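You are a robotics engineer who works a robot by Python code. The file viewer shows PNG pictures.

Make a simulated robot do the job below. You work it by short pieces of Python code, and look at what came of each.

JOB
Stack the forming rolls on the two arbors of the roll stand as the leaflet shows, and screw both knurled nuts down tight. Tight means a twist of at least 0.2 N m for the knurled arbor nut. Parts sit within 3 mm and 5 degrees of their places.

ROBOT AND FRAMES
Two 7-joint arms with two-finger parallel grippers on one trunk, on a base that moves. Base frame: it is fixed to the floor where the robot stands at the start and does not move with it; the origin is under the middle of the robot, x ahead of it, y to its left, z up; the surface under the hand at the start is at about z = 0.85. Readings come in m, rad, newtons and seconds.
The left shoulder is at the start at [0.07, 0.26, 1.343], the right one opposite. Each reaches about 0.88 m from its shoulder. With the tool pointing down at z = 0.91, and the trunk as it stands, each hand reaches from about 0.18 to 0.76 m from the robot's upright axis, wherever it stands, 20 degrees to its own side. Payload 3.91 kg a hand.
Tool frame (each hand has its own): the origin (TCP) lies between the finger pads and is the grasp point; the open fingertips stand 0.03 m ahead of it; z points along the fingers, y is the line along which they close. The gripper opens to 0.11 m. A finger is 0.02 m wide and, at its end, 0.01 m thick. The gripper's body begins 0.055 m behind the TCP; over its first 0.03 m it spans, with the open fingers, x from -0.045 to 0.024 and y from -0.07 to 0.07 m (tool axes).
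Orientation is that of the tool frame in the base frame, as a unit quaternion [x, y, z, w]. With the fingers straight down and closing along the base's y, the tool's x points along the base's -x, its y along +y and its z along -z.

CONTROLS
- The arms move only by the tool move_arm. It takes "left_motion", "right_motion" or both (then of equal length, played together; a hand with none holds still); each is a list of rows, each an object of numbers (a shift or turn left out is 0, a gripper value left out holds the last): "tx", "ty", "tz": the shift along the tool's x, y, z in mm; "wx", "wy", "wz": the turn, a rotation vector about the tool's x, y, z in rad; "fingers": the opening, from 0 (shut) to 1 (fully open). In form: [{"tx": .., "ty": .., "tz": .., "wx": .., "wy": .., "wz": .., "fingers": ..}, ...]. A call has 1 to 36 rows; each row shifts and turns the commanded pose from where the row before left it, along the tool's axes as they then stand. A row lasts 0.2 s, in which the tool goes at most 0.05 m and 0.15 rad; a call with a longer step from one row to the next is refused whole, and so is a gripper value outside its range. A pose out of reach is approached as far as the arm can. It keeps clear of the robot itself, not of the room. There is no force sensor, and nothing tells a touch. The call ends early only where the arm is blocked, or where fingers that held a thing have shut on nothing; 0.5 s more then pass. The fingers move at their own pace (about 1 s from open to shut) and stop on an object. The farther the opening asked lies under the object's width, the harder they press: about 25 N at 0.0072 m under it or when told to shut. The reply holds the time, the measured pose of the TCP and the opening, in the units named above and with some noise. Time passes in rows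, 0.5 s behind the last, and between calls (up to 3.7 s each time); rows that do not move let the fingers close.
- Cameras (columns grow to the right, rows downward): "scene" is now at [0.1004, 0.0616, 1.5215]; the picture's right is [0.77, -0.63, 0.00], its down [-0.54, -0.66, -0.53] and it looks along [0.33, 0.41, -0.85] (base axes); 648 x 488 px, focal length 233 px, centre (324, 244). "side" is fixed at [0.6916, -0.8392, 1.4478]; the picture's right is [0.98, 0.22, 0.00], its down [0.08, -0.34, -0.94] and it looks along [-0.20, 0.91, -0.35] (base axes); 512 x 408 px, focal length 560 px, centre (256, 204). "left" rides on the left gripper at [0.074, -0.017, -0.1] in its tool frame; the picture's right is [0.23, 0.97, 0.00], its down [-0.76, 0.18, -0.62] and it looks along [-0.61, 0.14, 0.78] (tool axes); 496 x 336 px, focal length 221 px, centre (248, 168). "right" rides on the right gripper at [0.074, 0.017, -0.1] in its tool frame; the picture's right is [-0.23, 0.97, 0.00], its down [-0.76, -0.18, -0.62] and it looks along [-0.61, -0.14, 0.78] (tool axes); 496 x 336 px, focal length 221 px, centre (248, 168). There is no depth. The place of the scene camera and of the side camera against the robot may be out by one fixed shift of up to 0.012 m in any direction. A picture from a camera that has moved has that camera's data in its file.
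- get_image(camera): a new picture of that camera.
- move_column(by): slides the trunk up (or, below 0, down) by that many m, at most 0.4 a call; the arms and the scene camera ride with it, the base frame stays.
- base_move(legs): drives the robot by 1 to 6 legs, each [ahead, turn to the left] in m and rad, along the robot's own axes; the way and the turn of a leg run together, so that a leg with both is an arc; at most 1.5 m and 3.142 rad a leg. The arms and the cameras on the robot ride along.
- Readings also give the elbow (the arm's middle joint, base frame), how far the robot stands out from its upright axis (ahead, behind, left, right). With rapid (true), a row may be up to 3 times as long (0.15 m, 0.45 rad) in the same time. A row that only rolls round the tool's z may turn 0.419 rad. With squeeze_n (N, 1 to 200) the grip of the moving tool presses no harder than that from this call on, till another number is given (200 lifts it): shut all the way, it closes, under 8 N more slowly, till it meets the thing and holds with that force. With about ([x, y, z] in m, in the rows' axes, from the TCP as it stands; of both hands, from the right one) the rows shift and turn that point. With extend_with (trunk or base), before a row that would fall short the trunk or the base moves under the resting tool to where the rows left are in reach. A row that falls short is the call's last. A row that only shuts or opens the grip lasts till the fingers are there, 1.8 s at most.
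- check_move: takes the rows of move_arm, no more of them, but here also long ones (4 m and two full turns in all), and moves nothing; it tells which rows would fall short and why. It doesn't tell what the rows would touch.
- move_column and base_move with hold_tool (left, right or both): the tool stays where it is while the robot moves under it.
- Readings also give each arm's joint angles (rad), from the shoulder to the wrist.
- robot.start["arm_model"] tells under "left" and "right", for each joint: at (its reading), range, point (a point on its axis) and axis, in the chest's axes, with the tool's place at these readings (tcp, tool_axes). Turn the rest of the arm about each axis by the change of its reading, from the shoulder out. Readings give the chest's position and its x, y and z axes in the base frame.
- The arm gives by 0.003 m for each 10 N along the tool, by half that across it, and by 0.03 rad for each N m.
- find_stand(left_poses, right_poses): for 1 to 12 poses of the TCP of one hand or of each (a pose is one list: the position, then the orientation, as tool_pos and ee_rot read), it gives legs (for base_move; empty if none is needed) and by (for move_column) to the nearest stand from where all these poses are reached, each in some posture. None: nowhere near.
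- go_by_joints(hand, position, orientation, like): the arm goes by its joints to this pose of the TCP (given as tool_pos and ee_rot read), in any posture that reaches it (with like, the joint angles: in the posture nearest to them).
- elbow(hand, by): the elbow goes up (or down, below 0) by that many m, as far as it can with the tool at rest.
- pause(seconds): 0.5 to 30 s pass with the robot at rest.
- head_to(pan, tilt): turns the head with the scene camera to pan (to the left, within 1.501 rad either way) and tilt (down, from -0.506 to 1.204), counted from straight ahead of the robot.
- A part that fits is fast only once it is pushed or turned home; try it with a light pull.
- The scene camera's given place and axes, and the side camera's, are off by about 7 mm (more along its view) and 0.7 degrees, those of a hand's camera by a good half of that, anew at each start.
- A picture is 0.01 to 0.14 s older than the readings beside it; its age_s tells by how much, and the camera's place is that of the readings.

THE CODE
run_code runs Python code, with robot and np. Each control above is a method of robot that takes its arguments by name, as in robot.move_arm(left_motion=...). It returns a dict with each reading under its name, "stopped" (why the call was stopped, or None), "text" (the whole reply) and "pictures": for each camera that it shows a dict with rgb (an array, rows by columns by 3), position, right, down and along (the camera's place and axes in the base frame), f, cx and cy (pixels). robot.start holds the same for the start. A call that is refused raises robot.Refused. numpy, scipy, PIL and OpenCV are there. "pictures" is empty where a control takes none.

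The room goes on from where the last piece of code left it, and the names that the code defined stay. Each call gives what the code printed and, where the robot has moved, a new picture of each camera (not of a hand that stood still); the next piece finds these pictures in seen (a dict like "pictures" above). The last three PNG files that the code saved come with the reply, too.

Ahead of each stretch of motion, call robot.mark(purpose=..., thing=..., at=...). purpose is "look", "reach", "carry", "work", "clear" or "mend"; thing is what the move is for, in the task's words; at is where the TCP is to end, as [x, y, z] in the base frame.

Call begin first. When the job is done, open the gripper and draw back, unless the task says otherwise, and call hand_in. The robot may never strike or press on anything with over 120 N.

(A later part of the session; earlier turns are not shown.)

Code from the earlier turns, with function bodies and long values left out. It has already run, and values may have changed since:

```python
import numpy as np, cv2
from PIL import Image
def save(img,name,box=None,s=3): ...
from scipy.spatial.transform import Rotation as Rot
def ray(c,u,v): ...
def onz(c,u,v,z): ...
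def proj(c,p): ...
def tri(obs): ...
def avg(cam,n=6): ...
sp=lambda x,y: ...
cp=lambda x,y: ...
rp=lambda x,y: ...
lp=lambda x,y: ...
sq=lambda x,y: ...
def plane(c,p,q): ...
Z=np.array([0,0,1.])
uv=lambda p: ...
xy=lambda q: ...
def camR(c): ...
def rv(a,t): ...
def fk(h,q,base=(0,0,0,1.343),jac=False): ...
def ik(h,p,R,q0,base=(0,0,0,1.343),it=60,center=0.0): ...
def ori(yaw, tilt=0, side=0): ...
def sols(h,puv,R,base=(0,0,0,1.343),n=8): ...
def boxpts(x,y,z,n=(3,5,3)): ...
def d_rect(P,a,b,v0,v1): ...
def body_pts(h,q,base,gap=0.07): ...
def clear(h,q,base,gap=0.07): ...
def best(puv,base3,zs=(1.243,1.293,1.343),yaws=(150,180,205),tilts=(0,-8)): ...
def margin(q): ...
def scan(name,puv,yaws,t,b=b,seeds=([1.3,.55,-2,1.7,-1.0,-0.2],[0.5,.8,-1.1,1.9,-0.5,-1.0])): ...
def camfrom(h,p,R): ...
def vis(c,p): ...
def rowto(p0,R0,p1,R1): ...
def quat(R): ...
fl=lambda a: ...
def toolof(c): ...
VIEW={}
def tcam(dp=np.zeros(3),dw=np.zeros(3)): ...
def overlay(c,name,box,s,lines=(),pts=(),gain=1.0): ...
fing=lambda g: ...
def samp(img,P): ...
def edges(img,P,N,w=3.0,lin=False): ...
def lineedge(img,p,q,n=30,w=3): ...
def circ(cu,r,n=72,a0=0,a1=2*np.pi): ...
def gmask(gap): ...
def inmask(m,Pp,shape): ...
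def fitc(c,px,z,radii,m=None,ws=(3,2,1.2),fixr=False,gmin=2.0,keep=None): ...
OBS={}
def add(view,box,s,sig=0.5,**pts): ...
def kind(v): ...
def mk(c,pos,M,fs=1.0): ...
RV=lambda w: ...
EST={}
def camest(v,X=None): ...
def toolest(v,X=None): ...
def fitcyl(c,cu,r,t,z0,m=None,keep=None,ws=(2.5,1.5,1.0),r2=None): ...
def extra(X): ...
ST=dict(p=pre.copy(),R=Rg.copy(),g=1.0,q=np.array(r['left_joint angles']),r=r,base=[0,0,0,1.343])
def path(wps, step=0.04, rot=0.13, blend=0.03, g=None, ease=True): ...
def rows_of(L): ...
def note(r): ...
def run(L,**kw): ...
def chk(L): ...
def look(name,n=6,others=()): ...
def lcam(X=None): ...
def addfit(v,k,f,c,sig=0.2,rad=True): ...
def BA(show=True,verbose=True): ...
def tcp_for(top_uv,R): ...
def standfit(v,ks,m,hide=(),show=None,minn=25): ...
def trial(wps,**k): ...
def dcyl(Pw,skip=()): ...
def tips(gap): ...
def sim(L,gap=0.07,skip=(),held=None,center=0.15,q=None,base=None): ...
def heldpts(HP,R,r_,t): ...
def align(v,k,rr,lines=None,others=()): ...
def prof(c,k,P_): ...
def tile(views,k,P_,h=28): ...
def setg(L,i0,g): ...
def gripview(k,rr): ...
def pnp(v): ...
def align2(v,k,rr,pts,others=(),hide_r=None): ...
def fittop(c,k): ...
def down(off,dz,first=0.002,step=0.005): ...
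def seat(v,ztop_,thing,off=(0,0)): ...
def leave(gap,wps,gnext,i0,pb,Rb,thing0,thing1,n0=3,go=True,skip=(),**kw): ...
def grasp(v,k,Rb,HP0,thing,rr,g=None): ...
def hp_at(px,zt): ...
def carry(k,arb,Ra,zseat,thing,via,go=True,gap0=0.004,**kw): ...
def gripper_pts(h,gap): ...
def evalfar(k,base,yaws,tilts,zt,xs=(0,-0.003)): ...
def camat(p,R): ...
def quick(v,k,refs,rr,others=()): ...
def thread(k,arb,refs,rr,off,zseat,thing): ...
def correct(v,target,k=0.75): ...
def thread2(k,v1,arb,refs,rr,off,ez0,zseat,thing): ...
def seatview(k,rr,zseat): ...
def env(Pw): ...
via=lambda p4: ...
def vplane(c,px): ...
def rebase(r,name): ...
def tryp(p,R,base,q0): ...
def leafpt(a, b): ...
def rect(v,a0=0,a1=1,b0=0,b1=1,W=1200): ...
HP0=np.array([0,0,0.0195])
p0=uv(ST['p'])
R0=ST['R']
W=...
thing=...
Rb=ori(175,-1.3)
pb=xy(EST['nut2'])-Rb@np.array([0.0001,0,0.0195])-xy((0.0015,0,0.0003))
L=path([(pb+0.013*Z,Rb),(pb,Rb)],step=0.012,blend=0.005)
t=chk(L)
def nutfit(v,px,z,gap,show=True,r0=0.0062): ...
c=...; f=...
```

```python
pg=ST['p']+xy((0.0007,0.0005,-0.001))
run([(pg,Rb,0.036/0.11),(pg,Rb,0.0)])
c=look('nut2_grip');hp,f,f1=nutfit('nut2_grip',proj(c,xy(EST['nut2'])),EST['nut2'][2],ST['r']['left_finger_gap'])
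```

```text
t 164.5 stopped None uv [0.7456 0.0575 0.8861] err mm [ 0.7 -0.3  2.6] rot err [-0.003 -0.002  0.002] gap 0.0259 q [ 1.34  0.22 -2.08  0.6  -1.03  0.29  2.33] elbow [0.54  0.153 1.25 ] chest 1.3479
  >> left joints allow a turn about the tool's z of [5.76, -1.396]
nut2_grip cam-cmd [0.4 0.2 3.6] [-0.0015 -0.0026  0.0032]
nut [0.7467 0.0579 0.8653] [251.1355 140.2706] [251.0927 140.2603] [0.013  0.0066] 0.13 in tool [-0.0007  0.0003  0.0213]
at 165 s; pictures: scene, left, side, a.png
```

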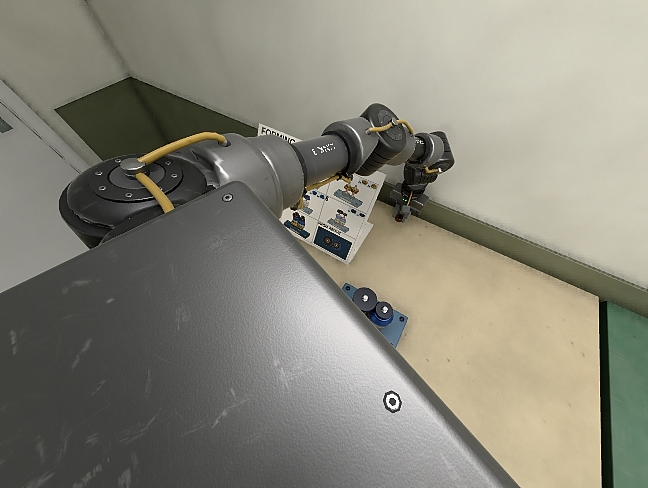

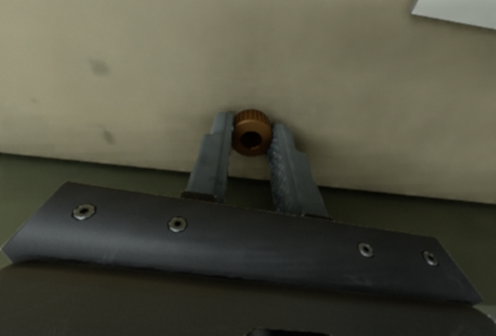

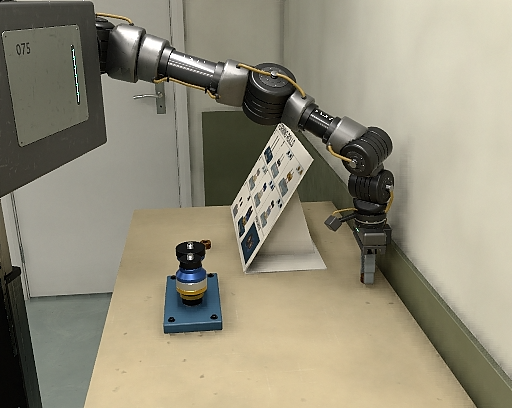

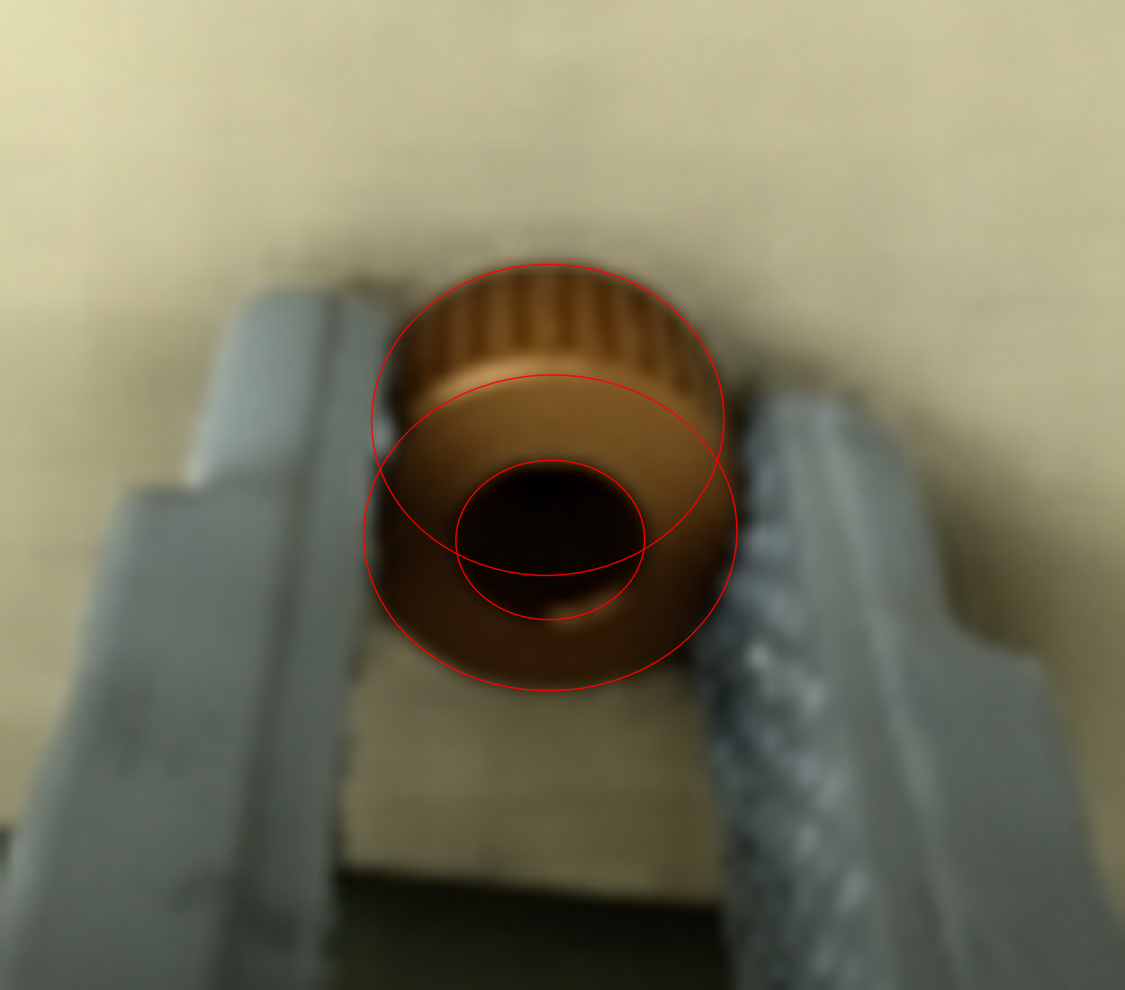

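```python
HP=hp_at((251.1,140.1),0.0208);TH=0.0156;HELD=heldpts(HP,Rb,0.0134,TH);print(HP)
DN=Rb.T@(-Z);HPb=HP+TH*DN;print('bottom centre in tool',HPb)
Ra=ori(110,0)
p4=xy((*EST['topR'][:2],EST['topR'][2]+0.004))-Ra@HPb-xy((0.0003,0.0012,0.0008))
p5=xy((*EST['topR'][:2],0.9658))-Ra@HPb
W=[(xy((0.738,0.056,0.92)),Rb),(xy((0.675,0.003,0.975)),ori(160,-1)),(xy((0.48,-0.03,1.03)),ori(122,0)),(p4+0.016*Z,ori(109,0)),(p4,Ra)]
L=path(W,blend=0.025);q=sim(L,0.026,skip=('nut2',),held=HELD);t=chk(L+[(p5,Ra,None)]);print(t,len(L))
if t=='every row is in reach':
    robot.mark(purpose='carry',thing=thing,at=fl(p5));run(L)
    off,ez=quick('nut2_above','topR',['topL'],(0.0133,0.0062),others=('side','right'))
    Image.fromarray(np.hstack([overlay(VIEW['nut2_above_side'],None,(160,215,220,285),10),overlay(VIEW['nut2_above_right'],None,(115,10,190,80),10)])).save('b.png')
```

```text
[-0.0003  0.0001  0.0208]
bottom centre in tool [0.0001 0.0001 0.0364]
min grip-leaf, grip-wall, arm-leaf, arm-wall, margin, ok [0.067 0.017 0.043 0.017 0.148 1.   ] at [ 4  0  0  0 12  0] of 13 q end [ 1.7   0.09 -2.04  2.33 -1.15 -0.21  2.85] {'bs2': 0.014, 'bl1': 0.018, 'arbR': 0.005}
every row is in reach 13
t 167.8 stopped None uv [ 0.3633 -0.0248  1.017 ] err mm [0.  1.3 0.3] rot err [ 0.001 -0.003  0.008] gap 0.0259 q [ 1.69  0.09 -2.02  2.34 -1.17 -0.22  2.85] elbow [0.537 0.098 1.378] chest 1.3482
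  >> left joints allow a turn about the tool's z of [5.76, 0.0]
nut2_above cam-cmd [-1.9  1.4  0.2] [ 0.     -0.0025  0.0085]
   topL d mm [-0.1 -0.8] r [5.2] 0.16 [66]
   sFR d mm [ 0.2 -1.5] r [5.6] 0.19 [72] False
pnp ['topL'] [ 0.7  0.9  0.   0.1  0.  -0. ] cost 2.3 est-cmd [-0.9  2.1  0.2]
offset [  1.0414  -0.4707 -19.0415]
at 168 s; pictures: scene, left, side, a.png, b.png
```

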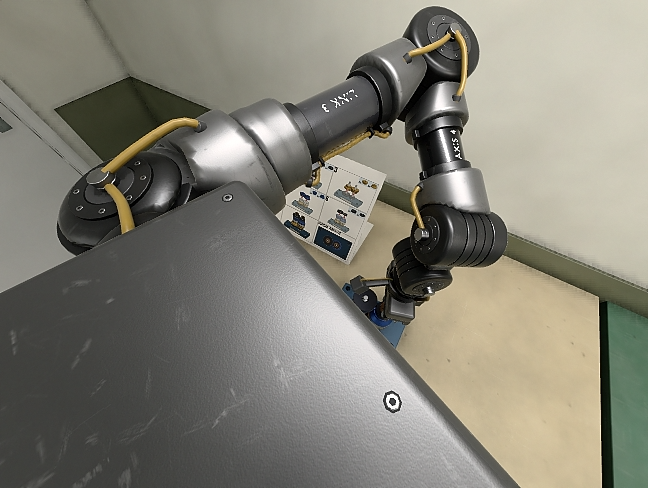

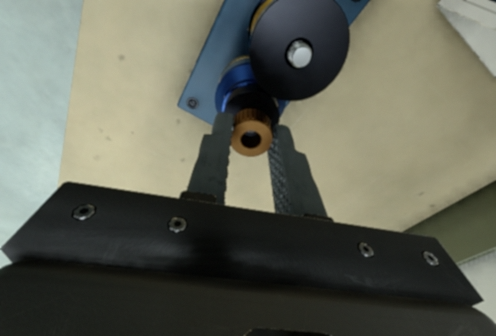

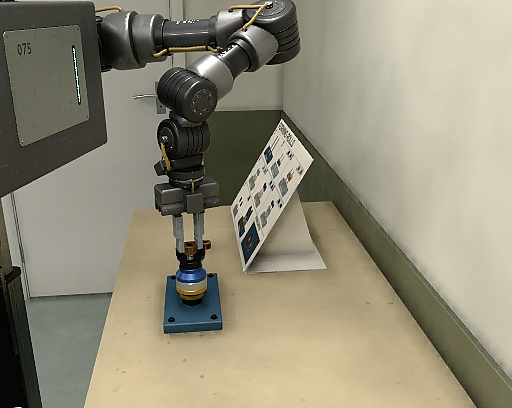

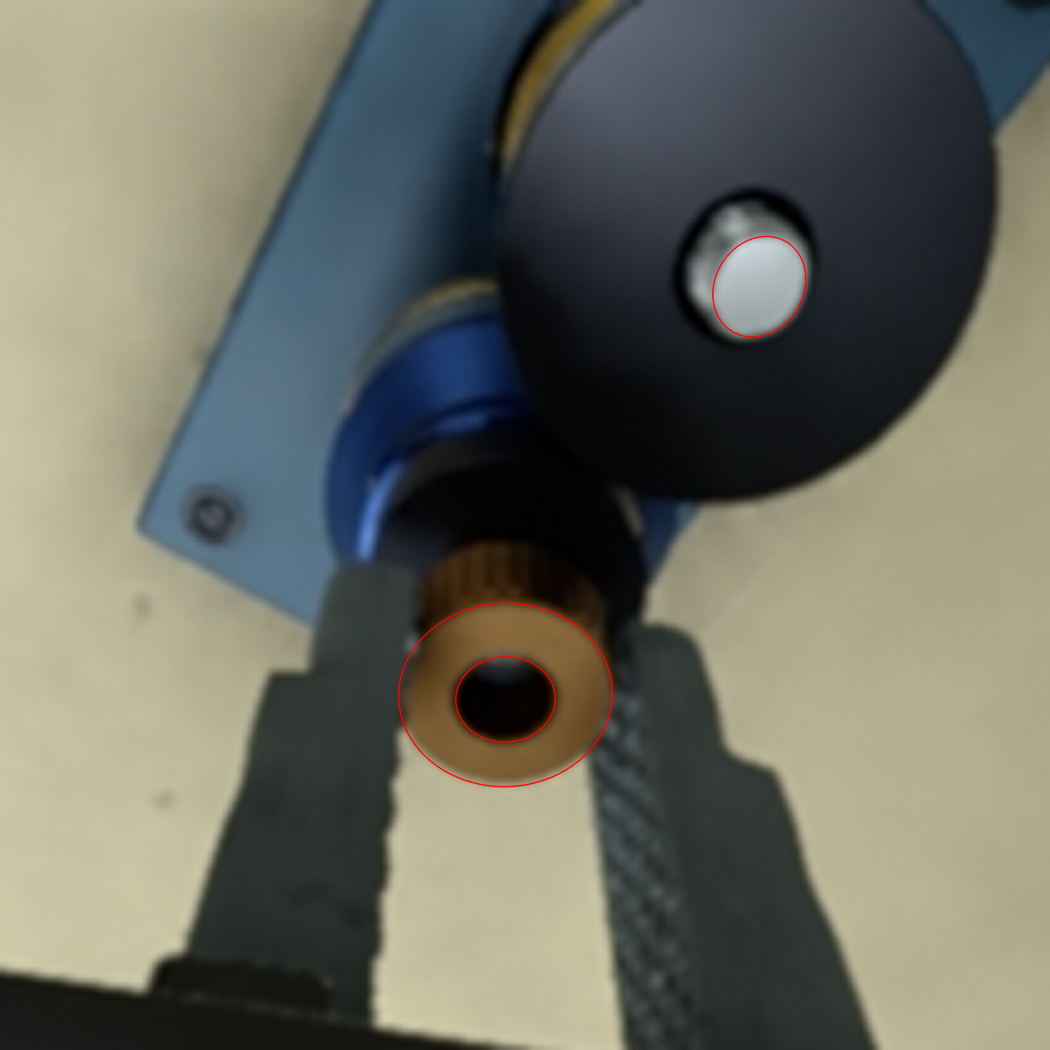

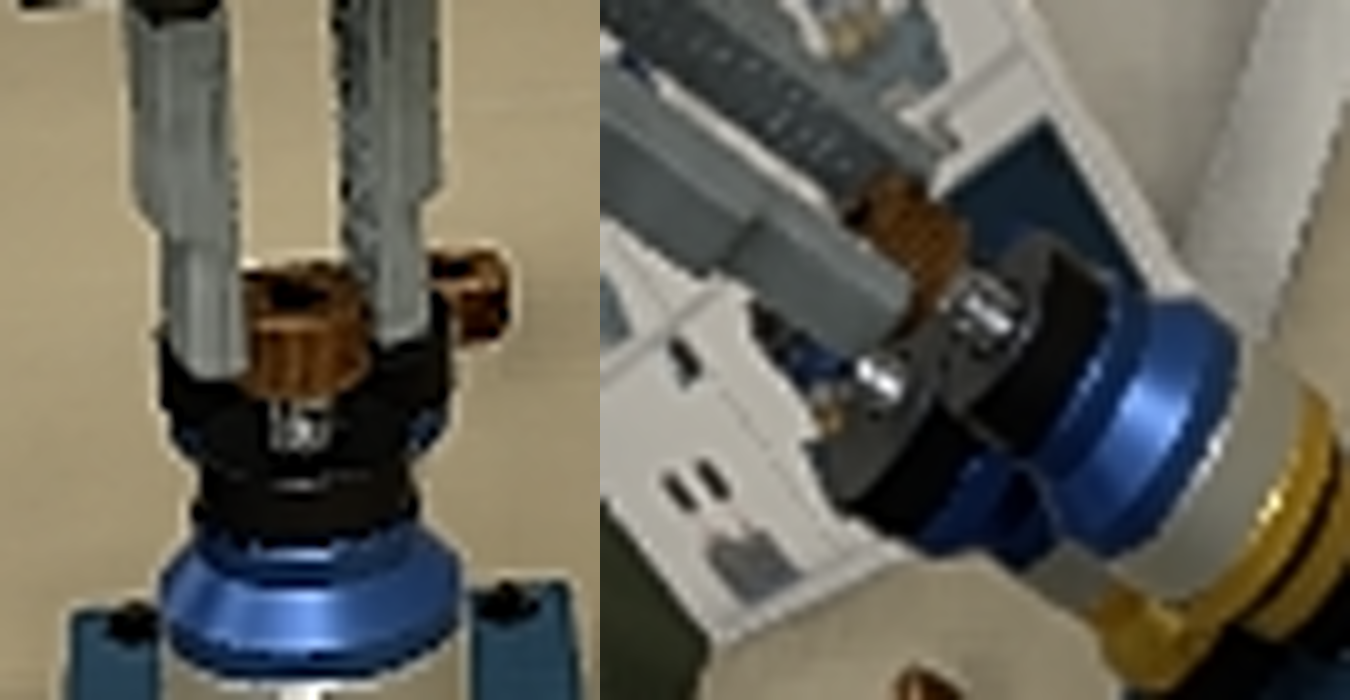

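```python
def nutstate(v,arb,ref,show=True):
    c=look(v,others=('side','right'));gap=ST['r']['left_finger_gap'];m=gmask(gap);Ls=[]
    hull=cv2.convexHull(proj(lcam(),HELD[:,:3]).round().astype(np.int32));m2=m.copy();cv2.fillConvexPoly(m2,hull,0);m2=cv2.erode(m2,np.ones((3,3),np.uint8))
    for o in ref:
        if inmask(m2,proj(c,circ(EST[o],0.006,12)),(336,496)).mean()>0.7:
            f=fittop(c,o) if o[0]=='t' else fitc(c,proj(c,xy(EST[o])),EST[o][2],(0.0062,),m2)
            if f['rms']<0.3: addfit(v,o,f,c,0.3,rad=False);Ls+=f['lines']
    F=standfit(v,('sFL','sBL','sFR','sBR'),m2,minn=50)
    for o in F: OBS[(v,o)]=(OBS[(v,o)][0],0.5);Ls+=F[o]['lines']
    pnp(v);c=camest(v);p,R=toolest(v)
    f=fitc(c,proj(lcam(),HP),(p+R@HP)[2],(0.0131,0.0062),m,keep=lambda Pp,i:(Pp[:,1]>145)|(i==1))
    # height of the nut's top if it is on the arbor's axis
    o,d=ray(c,*f['px']);a=xy(EST[arb]);s_=((a-o)[:2]@d[:2])/(d[:2]@d[:2]);zt=(o+s_*d)[2]
    print('nut px',f['px'].round(2),'grip px',proj(lcam(),HP).round(2),'r',(f['r']*1000).round(1),'| nut bottom by hand',((uv(p+R@HPb)-(*EST[arb][:2],0.9658))*1000).round(1),'by axis',round((zt-TH-0.9658)*1000,1),'| fk',(uv(fk('left',ST['q'],ST['base'])[0]-ST['p'])*1000).round(1))
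    if show:
        overlay(c,'a.png',(150,0,360,210),4,Ls+f['lines'],gain=1.2)
        Image.fromarray(np.hstack([overlay(VIEW[v+'_side'],None,(160,215,220,285),10,gain=1.4),overlay(VIEW[v+'_right'],None,(115,10,190,80),10,gain=1.4)])).save('b.png')
    return uv(p+R@HPb)-(*EST[arb][:2],0.9658)
down((0.001,-0.0007),0.0072,first=0.001,step=0.0022)
o_=nutstate('nut2_on','topR',['topL'])
```

```text
t 168.7 stopped None uv [ 0.3632 -0.0257  1.0112] err mm [-1.1  1.2  1.7] rot err [ 0.    -0.004  0.008] gap 0.0256 q [ 1.67  0.09 -2.03  2.33 -1.17 -0.23  2.84] elbow [0.537 0.099 1.373] chest 1.3482
  >> left joints allow a turn about the tool's z of [5.76, -0.175]
nut2_on cam-cmd [-1.3  1.3  2.5] [-0.0012 -0.0058  0.0117]
   topL d mm [-0.1 -0.9] r [5.2] 0.12 [65]
   sFR d mm [-0.5 -2.2] r [5.3] 0.24 [72] False
pnp ['topL'] [-0.1  0.8 -0.5  0.1  0.  -0. ] cost 1.5 est-cmd [-1.1  2.   2. ]
nut px [251.  139.7] grip px [251.1 140.1] r [13.   6.3] | nut bottom by hand [-0.3 -0.   9.3] by axis 9.0 | fk [-0.2  2.   2.1]
at 169 s; pictures: scene, left, side, a.png, b.png
```

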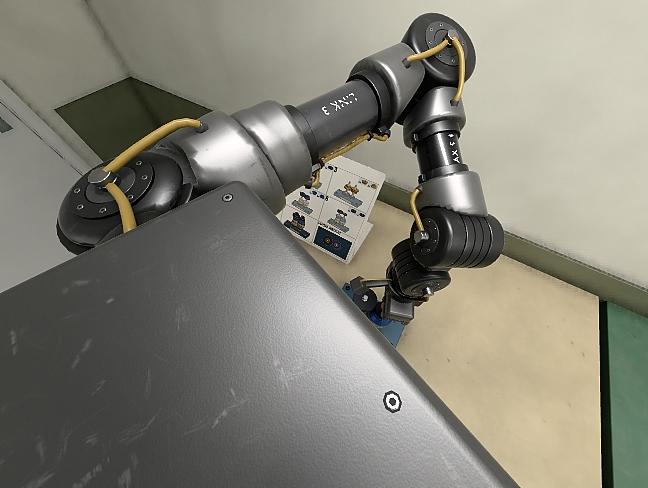

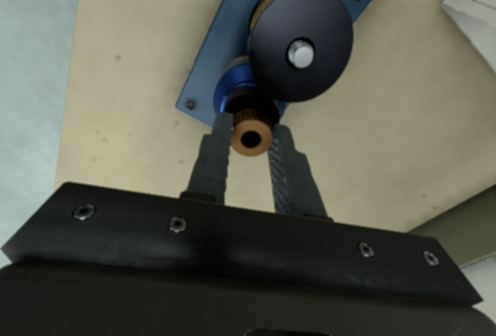

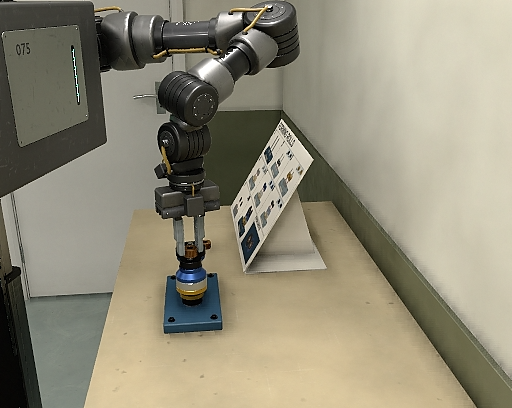

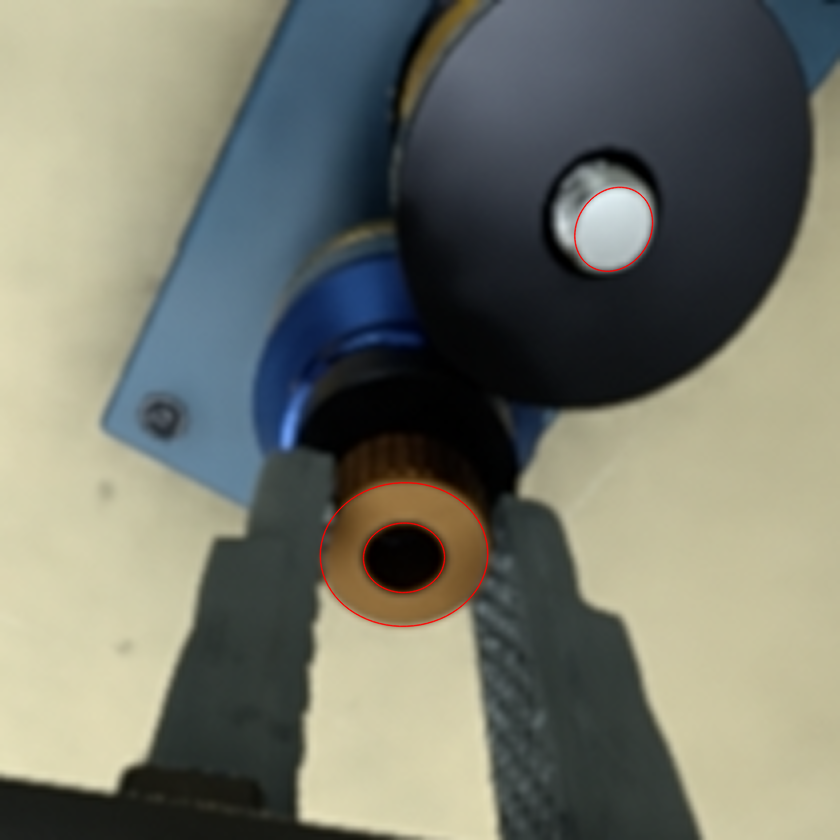

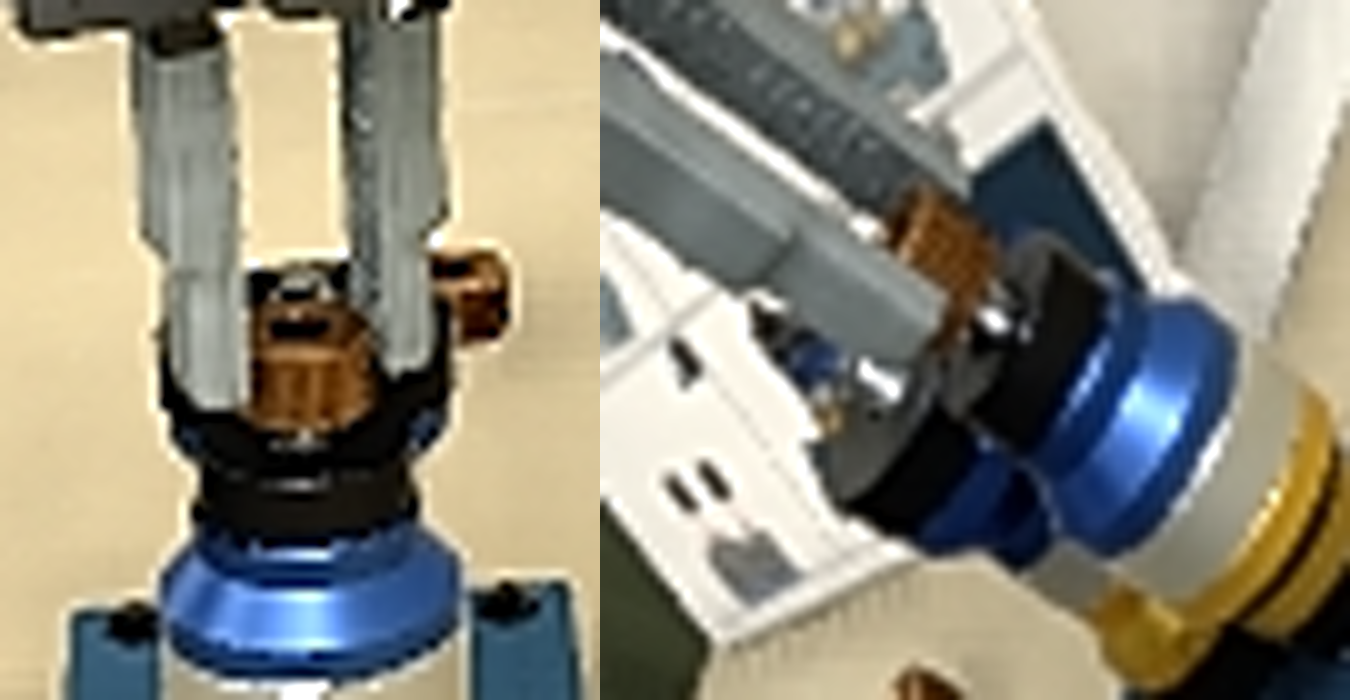

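```python
def roll(ang,dz=0.0,dxy=(0,0),step=0.41,g=None):
    n=int(np.ceil(abs(ang)/step));return [(ST['p']+xy((dxy[0],dxy[1],-dz))*(i+1)/n,ST['R']@rv(Z,ang*(i+1)/n),g) for i in range(n)]
robot.mark(purpose='work',thing=thing,at=fl(p5))
try:
    run(roll(5.7,0.002))
    o_=nutstate('nut2_t1','topR',['topL'])
except robot.Refused as e: print('refused',e)
```

```text
t 172.0 stopped None uv [ 0.3634 -0.025   1.0098] err mm [-0.9  1.8  2.3] rot err [-0.002  0.     0.013] gap 0.0255 q [ 1.64  0.1  -2.    2.32 -1.2  -0.23 -2.87] elbow [0.54  0.103 1.362] chest 1.3487
  >> left joints allow a turn about the tool's z of [0.0, -5.76]
nut2_t1 cam-cmd [0.4 0.8 2.8] [0.0002 0.0006 0.0134]
   topL d mm [ 1.1 -0.4] r [5.2] 0.09 [60]
   sBL d mm [  4.2 -19.8] r [28.7] 0.31 [38] False
   sFR d mm [ 0.4 -2.3] r [5.3] 0.25 [72] False
pnp ['topL'] [-1.7  0.4 -0.5 -0.   0.1  0.1] cost 2.1 est-cmd [-1.1  1.7  2.3]
nut px [251.09 139.6 ] grip px [251.1 140.1] r [13.1  6.4] | nut bottom by hand [-0.5 -0.1  7.6] by axis 6.9 | fk [-0.1  0.8  2.5]
at 172 s; pictures: scene, left, side, a.png, b.png
```

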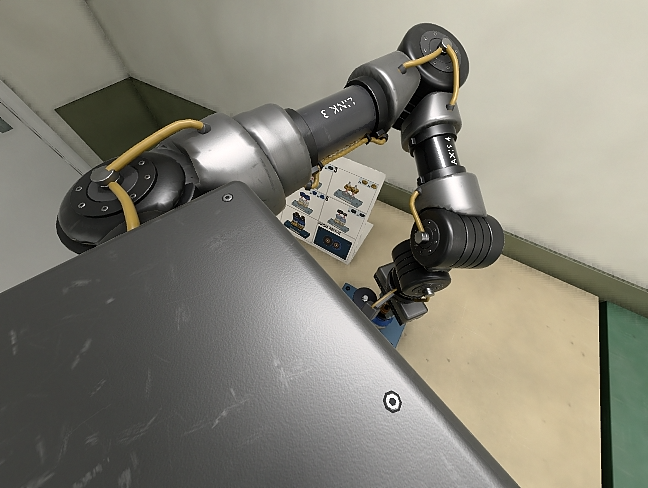

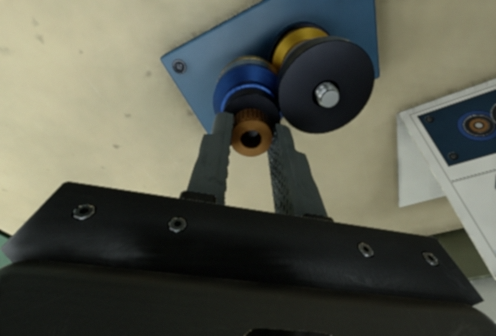

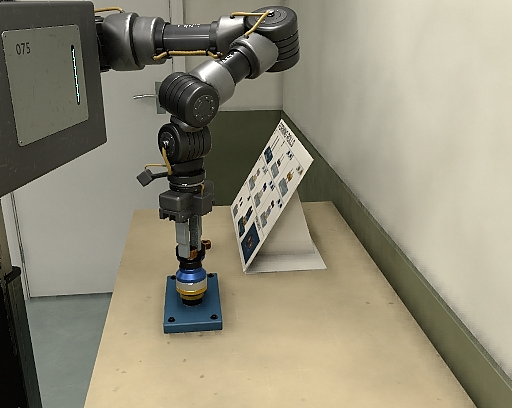

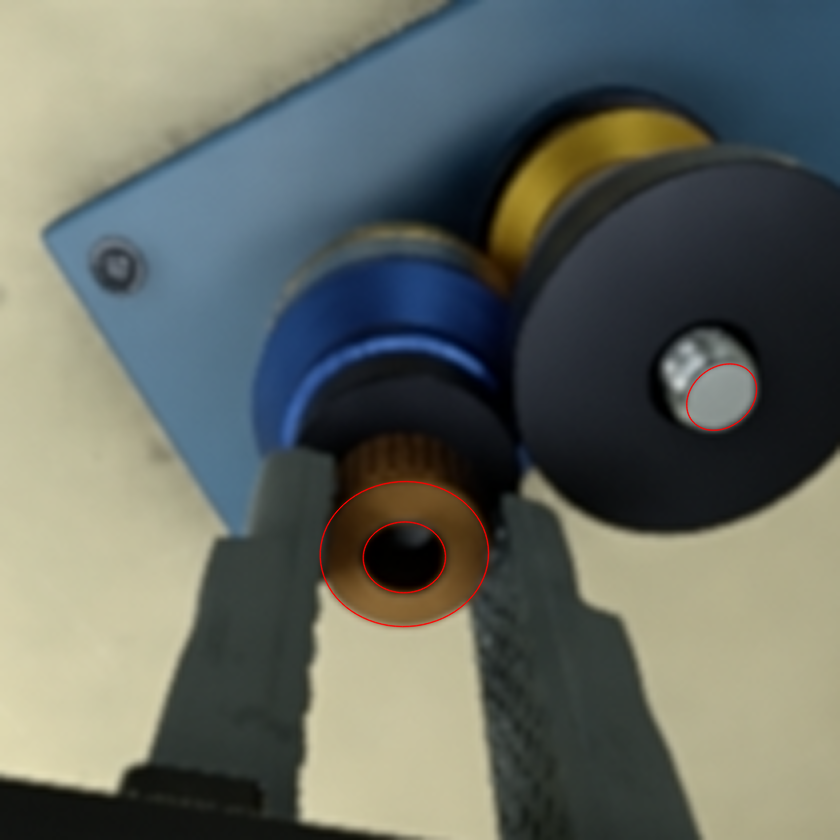

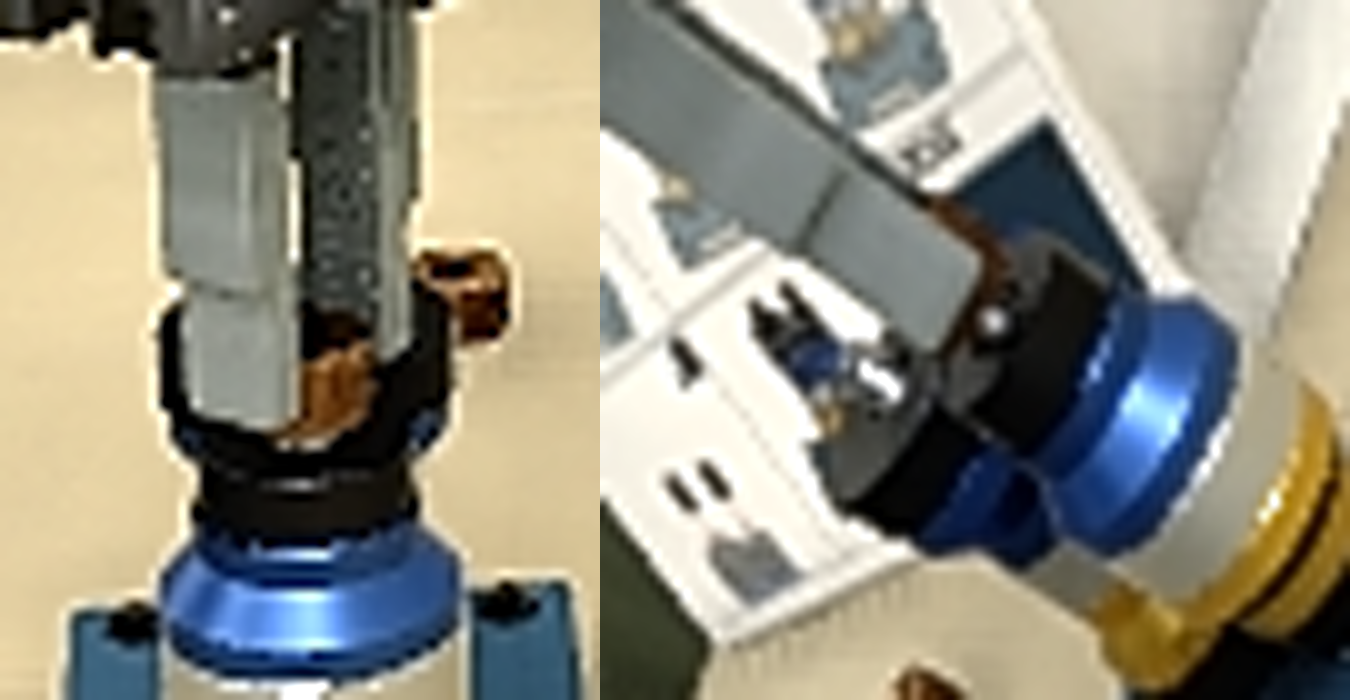

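```python
def rewind(ang=5.7,dz=0.0,dxy=(0,0),gap=0.035): return [(ST['p'],ST['R'],gap/0.11)]+roll(-ang,dz,dxy)
run(rewind(dz=-0.0005))
HP=HP-[0,0,0.0015];HPb=HP+[0,0,TH]
o_=nutstate('nut2_r1','topR',['topL'])
```

```text
t 175.8 stopped None uv [ 0.3632 -0.0242  1.0081] err mm [-1.1  2.6  0.1] rot err [-0.003  0.004  0.005] gap 0.0355 q [ 1.66  0.09 -2.02  2.32 -1.18 -0.23  2.84] elbow [0.537 0.099 1.37 ] chest 1.3477
  >> left joints allow a turn about the tool's z of [5.76, -0.175]
nut2_r1 cam-cmd [-0.8  2.7  0.5] [-0.0021  0.0045  0.0048]
   topL d mm [0.1 0.5] r [5.3] 0.18 [72]
   sFR d mm [-0.2 -0.6] r [5.1] 0.28 [72] False
pnp ['topL'] [-0.1 -0.5 -0.2 -0.1 -0.   0. ] cost 0.5 est-cmd [-1.   2.2  0.3]
nut px [251.16 141.06] grip px [251.14 141.38] r [13.   6.3] | nut bottom by hand [-0.2  0.1  7.6] by axis 6.9 | fk [0.3 1.4 1.6]
at 176 s; pictures: scene, left, side, a.png, b.png
```

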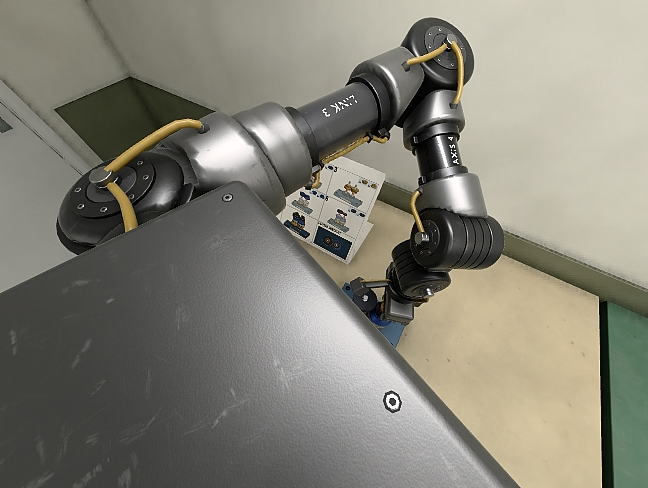

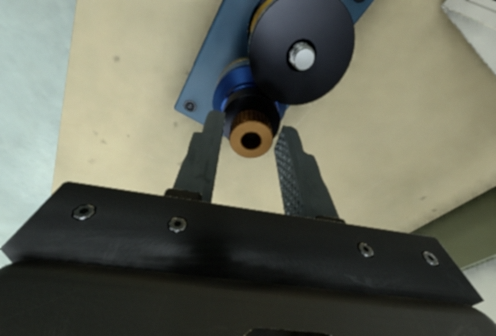

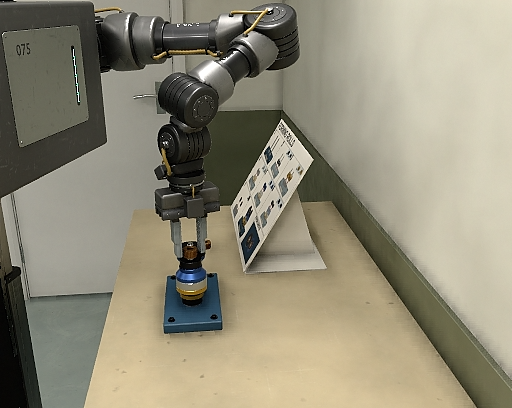

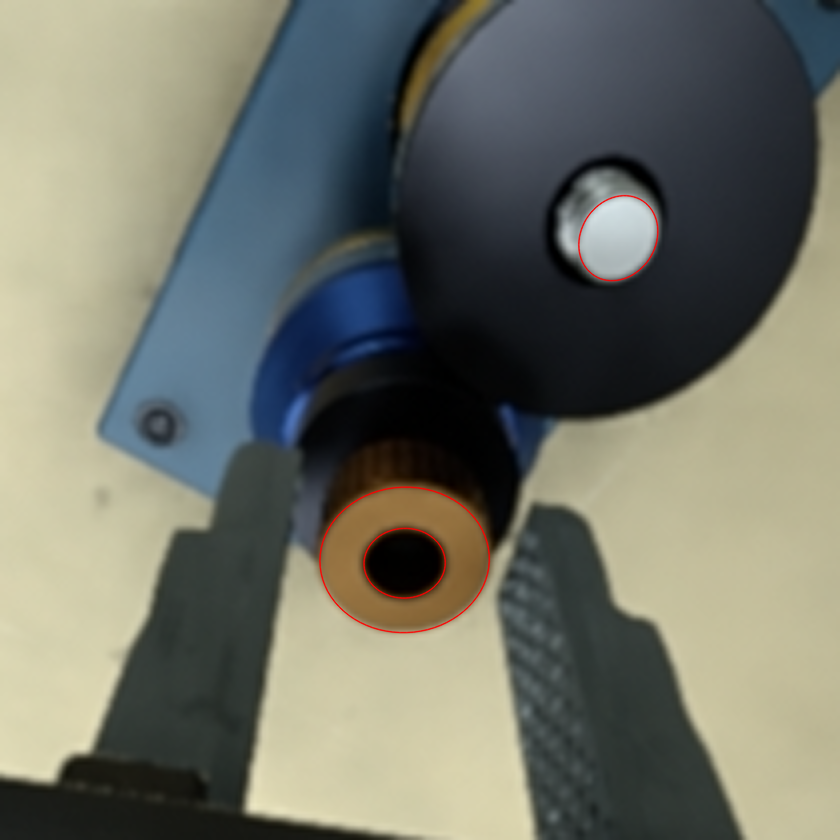

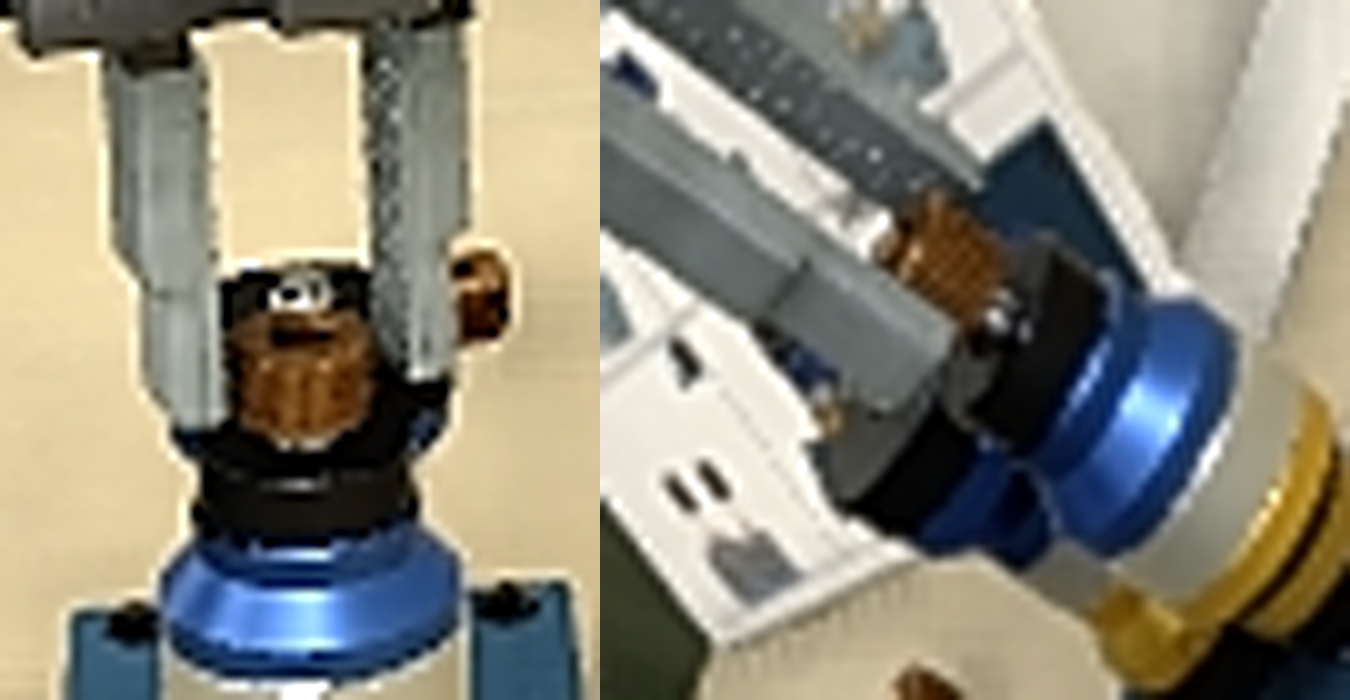

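```python
def stroke(ang=5.7,dz=0.0017,back=5.7,dzb=0.0,dxy=(0,0),gap=0.035,**kw):
    sv=(ST['p'],ST['R']);L=[]
    if back:
        L=rewind(back,dzb,dxy,gap);ST['p'],ST['R']=L[-1][:2]
    L+=[(ST['p'],ST['R'],0.0)]+roll(ang,dz);ST['p'],ST['R']=sv
    return run(L,**kw)
stroke(back=0)
o_=nutstate('nut2_t2','topR',['topL'])
```

```text
t 179.5 stopped None uv [ 0.3639 -0.0256  1.0064] err mm [-0.4  1.2  0.1] rot err [ 0.004 -0.001  0.008] gap 0.0256 q [ 1.64  0.11 -2.01  2.32 -1.2  -0.24 -2.88] elbow [0.539 0.103 1.36 ] chest 1.3493
  >> left joints allow a turn about the tool's z of [0.0, -5.76]
nut2_t2 cam-cmd [0.8 2.5 0.8] [ 0.0047 -0.0008  0.01  ]
   topL d mm [ 1.1 -0.2] r [5.1] 0.09 [62]
   sBL d mm [ 2.  -9.7] r [18.5] 0.33 [29] False
   sFR d mm [ 0.9 -1.6] r [5.4] 0.33 [72] False
pnp ['topL'] [-1.2 -0.8 -0.7 -0.1  0.1  0.1] cost 2.5 est-cmd [-0.6  2.   0.1]
nut px [251.02 140.56] grip px [251.14 141.38] r [13.1  6.3] | nut bottom by hand [ 0.2 -0.2  5.7] by axis 5.2 | fk [-0.2  1.   2.1]
at 180 s; pictures: scene, left, side, a.png, b.png
```

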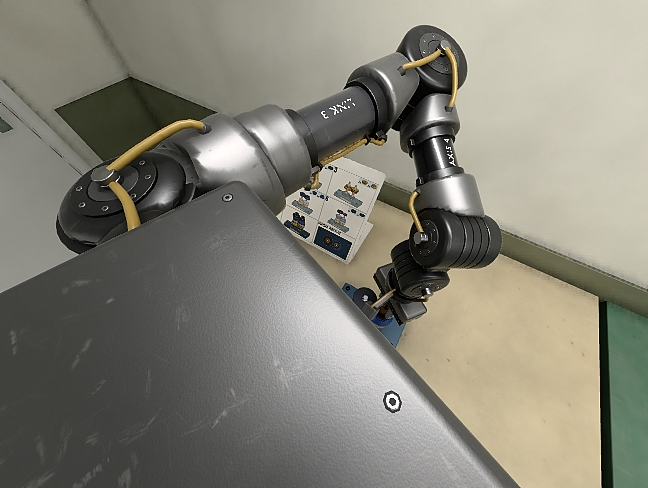

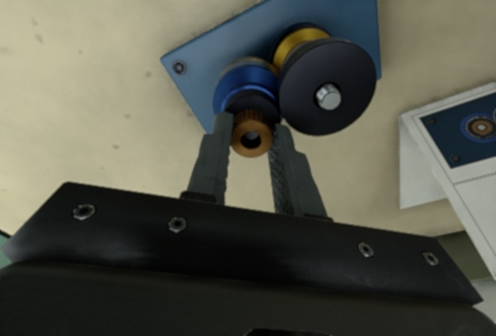

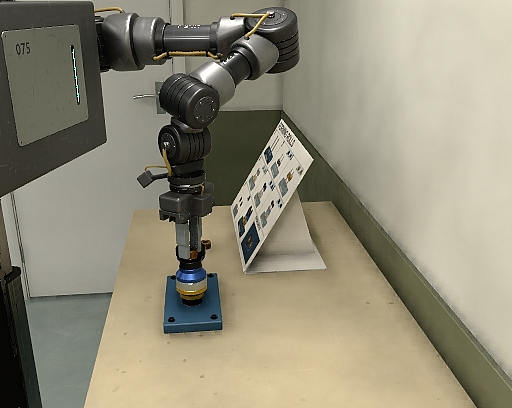

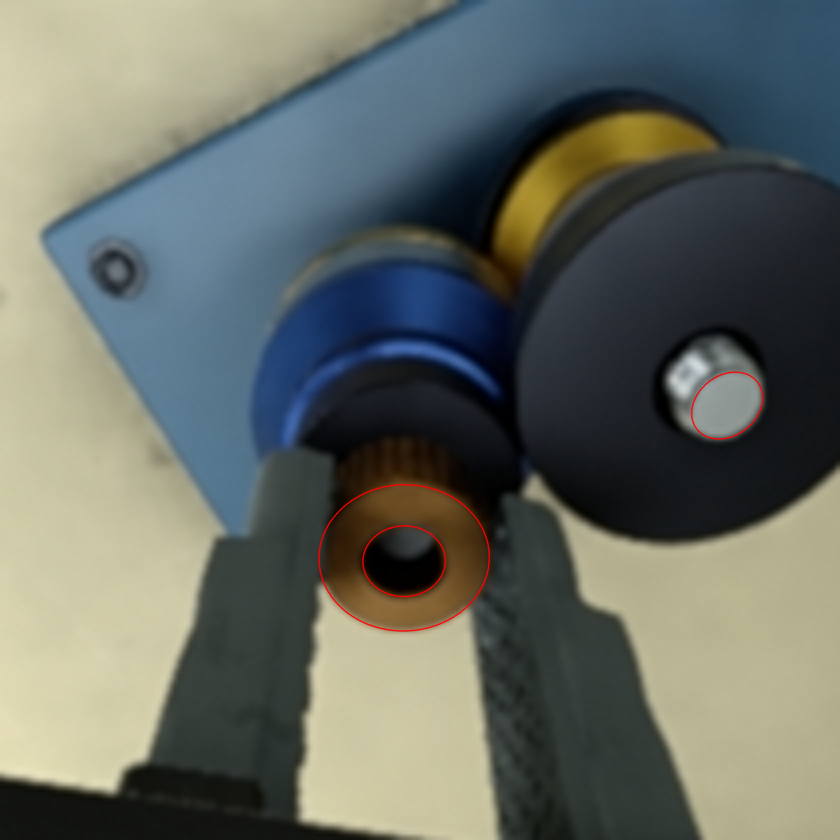

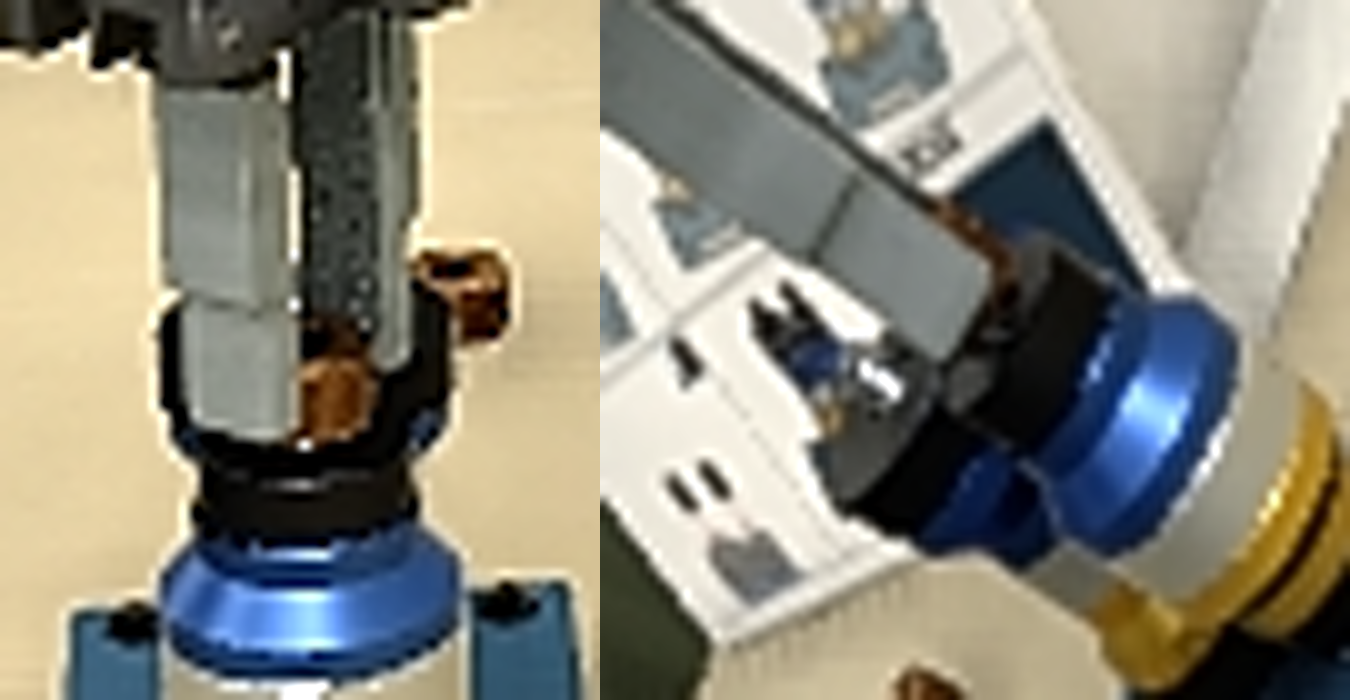

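```python
def lag(): return Rot.from_matrix(ST['R'].T@Rot.from_quat(ST['r']['left_ee_rot']).as_matrix()).as_rotvec()[2]
for i in (3,4):
    stroke(dz=0.0018)
    o_=nutstate('nut2_t%d'%i,'topR',['topL'])
    if lag()<0.002: break
```

```text
t 187.0 stopped None uv [ 0.3629 -0.0247  1.0047] err mm [-1.4  2.1  0.2] rot err [0.    0.002 0.006] gap 0.0259 q [ 1.64  0.1  -2.02  2.31 -1.19 -0.24 -2.88] elbow [0.539 0.101 1.363] chest 1.3496
  >> left joints allow a turn about the tool's z of [0.0, -5.76]
nut2_t3 cam-cmd [-0.2  1.5  2.4] [0.0017 0.0029 0.0068]
   topL d mm [0.4 0.2] r [5.2] 0.08 [61]
   sBL d mm [-0.2  0.8] r [6.5] 0.0 [1] False
   sFR d mm [-0.5 -1.7] r [5.4] 0.25 [72] False
pnp ['topL'] [-0.8 -0.  -1.4 -0.  -0.   0. ] cost 2.5 est-cmd [-1.   1.7  1. ]
nut px [251.1  140.38] grip px [251.14 141.38] r [13.1  6.4] | nut bottom by hand [-0.2 -0.4  4.7] by axis 3.6 | fk [0.  1.1 2.2]
t 194.5 stopped None uv [ 0.3638 -0.0269  1.0047] err mm [-0.5 -0.1  2. ] rot err [ 0.005 -0.005  0.008] gap 0.0257 q [ 1.63  0.1  -2.01  2.32 -1.2  -0.25 -2.88] elbow [0.54  0.103 1.359] chest 1.3478
  >> left joints allow a turn about the tool's z of [0.0, -5.76]
nut2_t4 cam-cmd [0.3 1.  1.9] [ 0.0027 -0.0031  0.0085]
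   topL d mm [ 0.8 -1.1] r [5.2] 0.1 [62]
   sBL d mm [  4.8 -19.3] r [28.7] 0.48 [39] False
   sFR d mm [ 0.2 -1.8] r [4.8] 0.25 [72] False
pnp ['topL'] [-1.1  0.1 -0.   0.   0.1  0.1] cost 3.0 est-cmd [-0.7  1.5  1.9]
nut px [251.16 139.17] grip px [251.14 141.38] r [13.1  6.4] | nut bottom by hand [ 0.2 -0.8  3.8] by axis 2.0 | fk [-0.6  1.9  1.6]
at 194 s; pictures: scene, side, a.png, b.png
```

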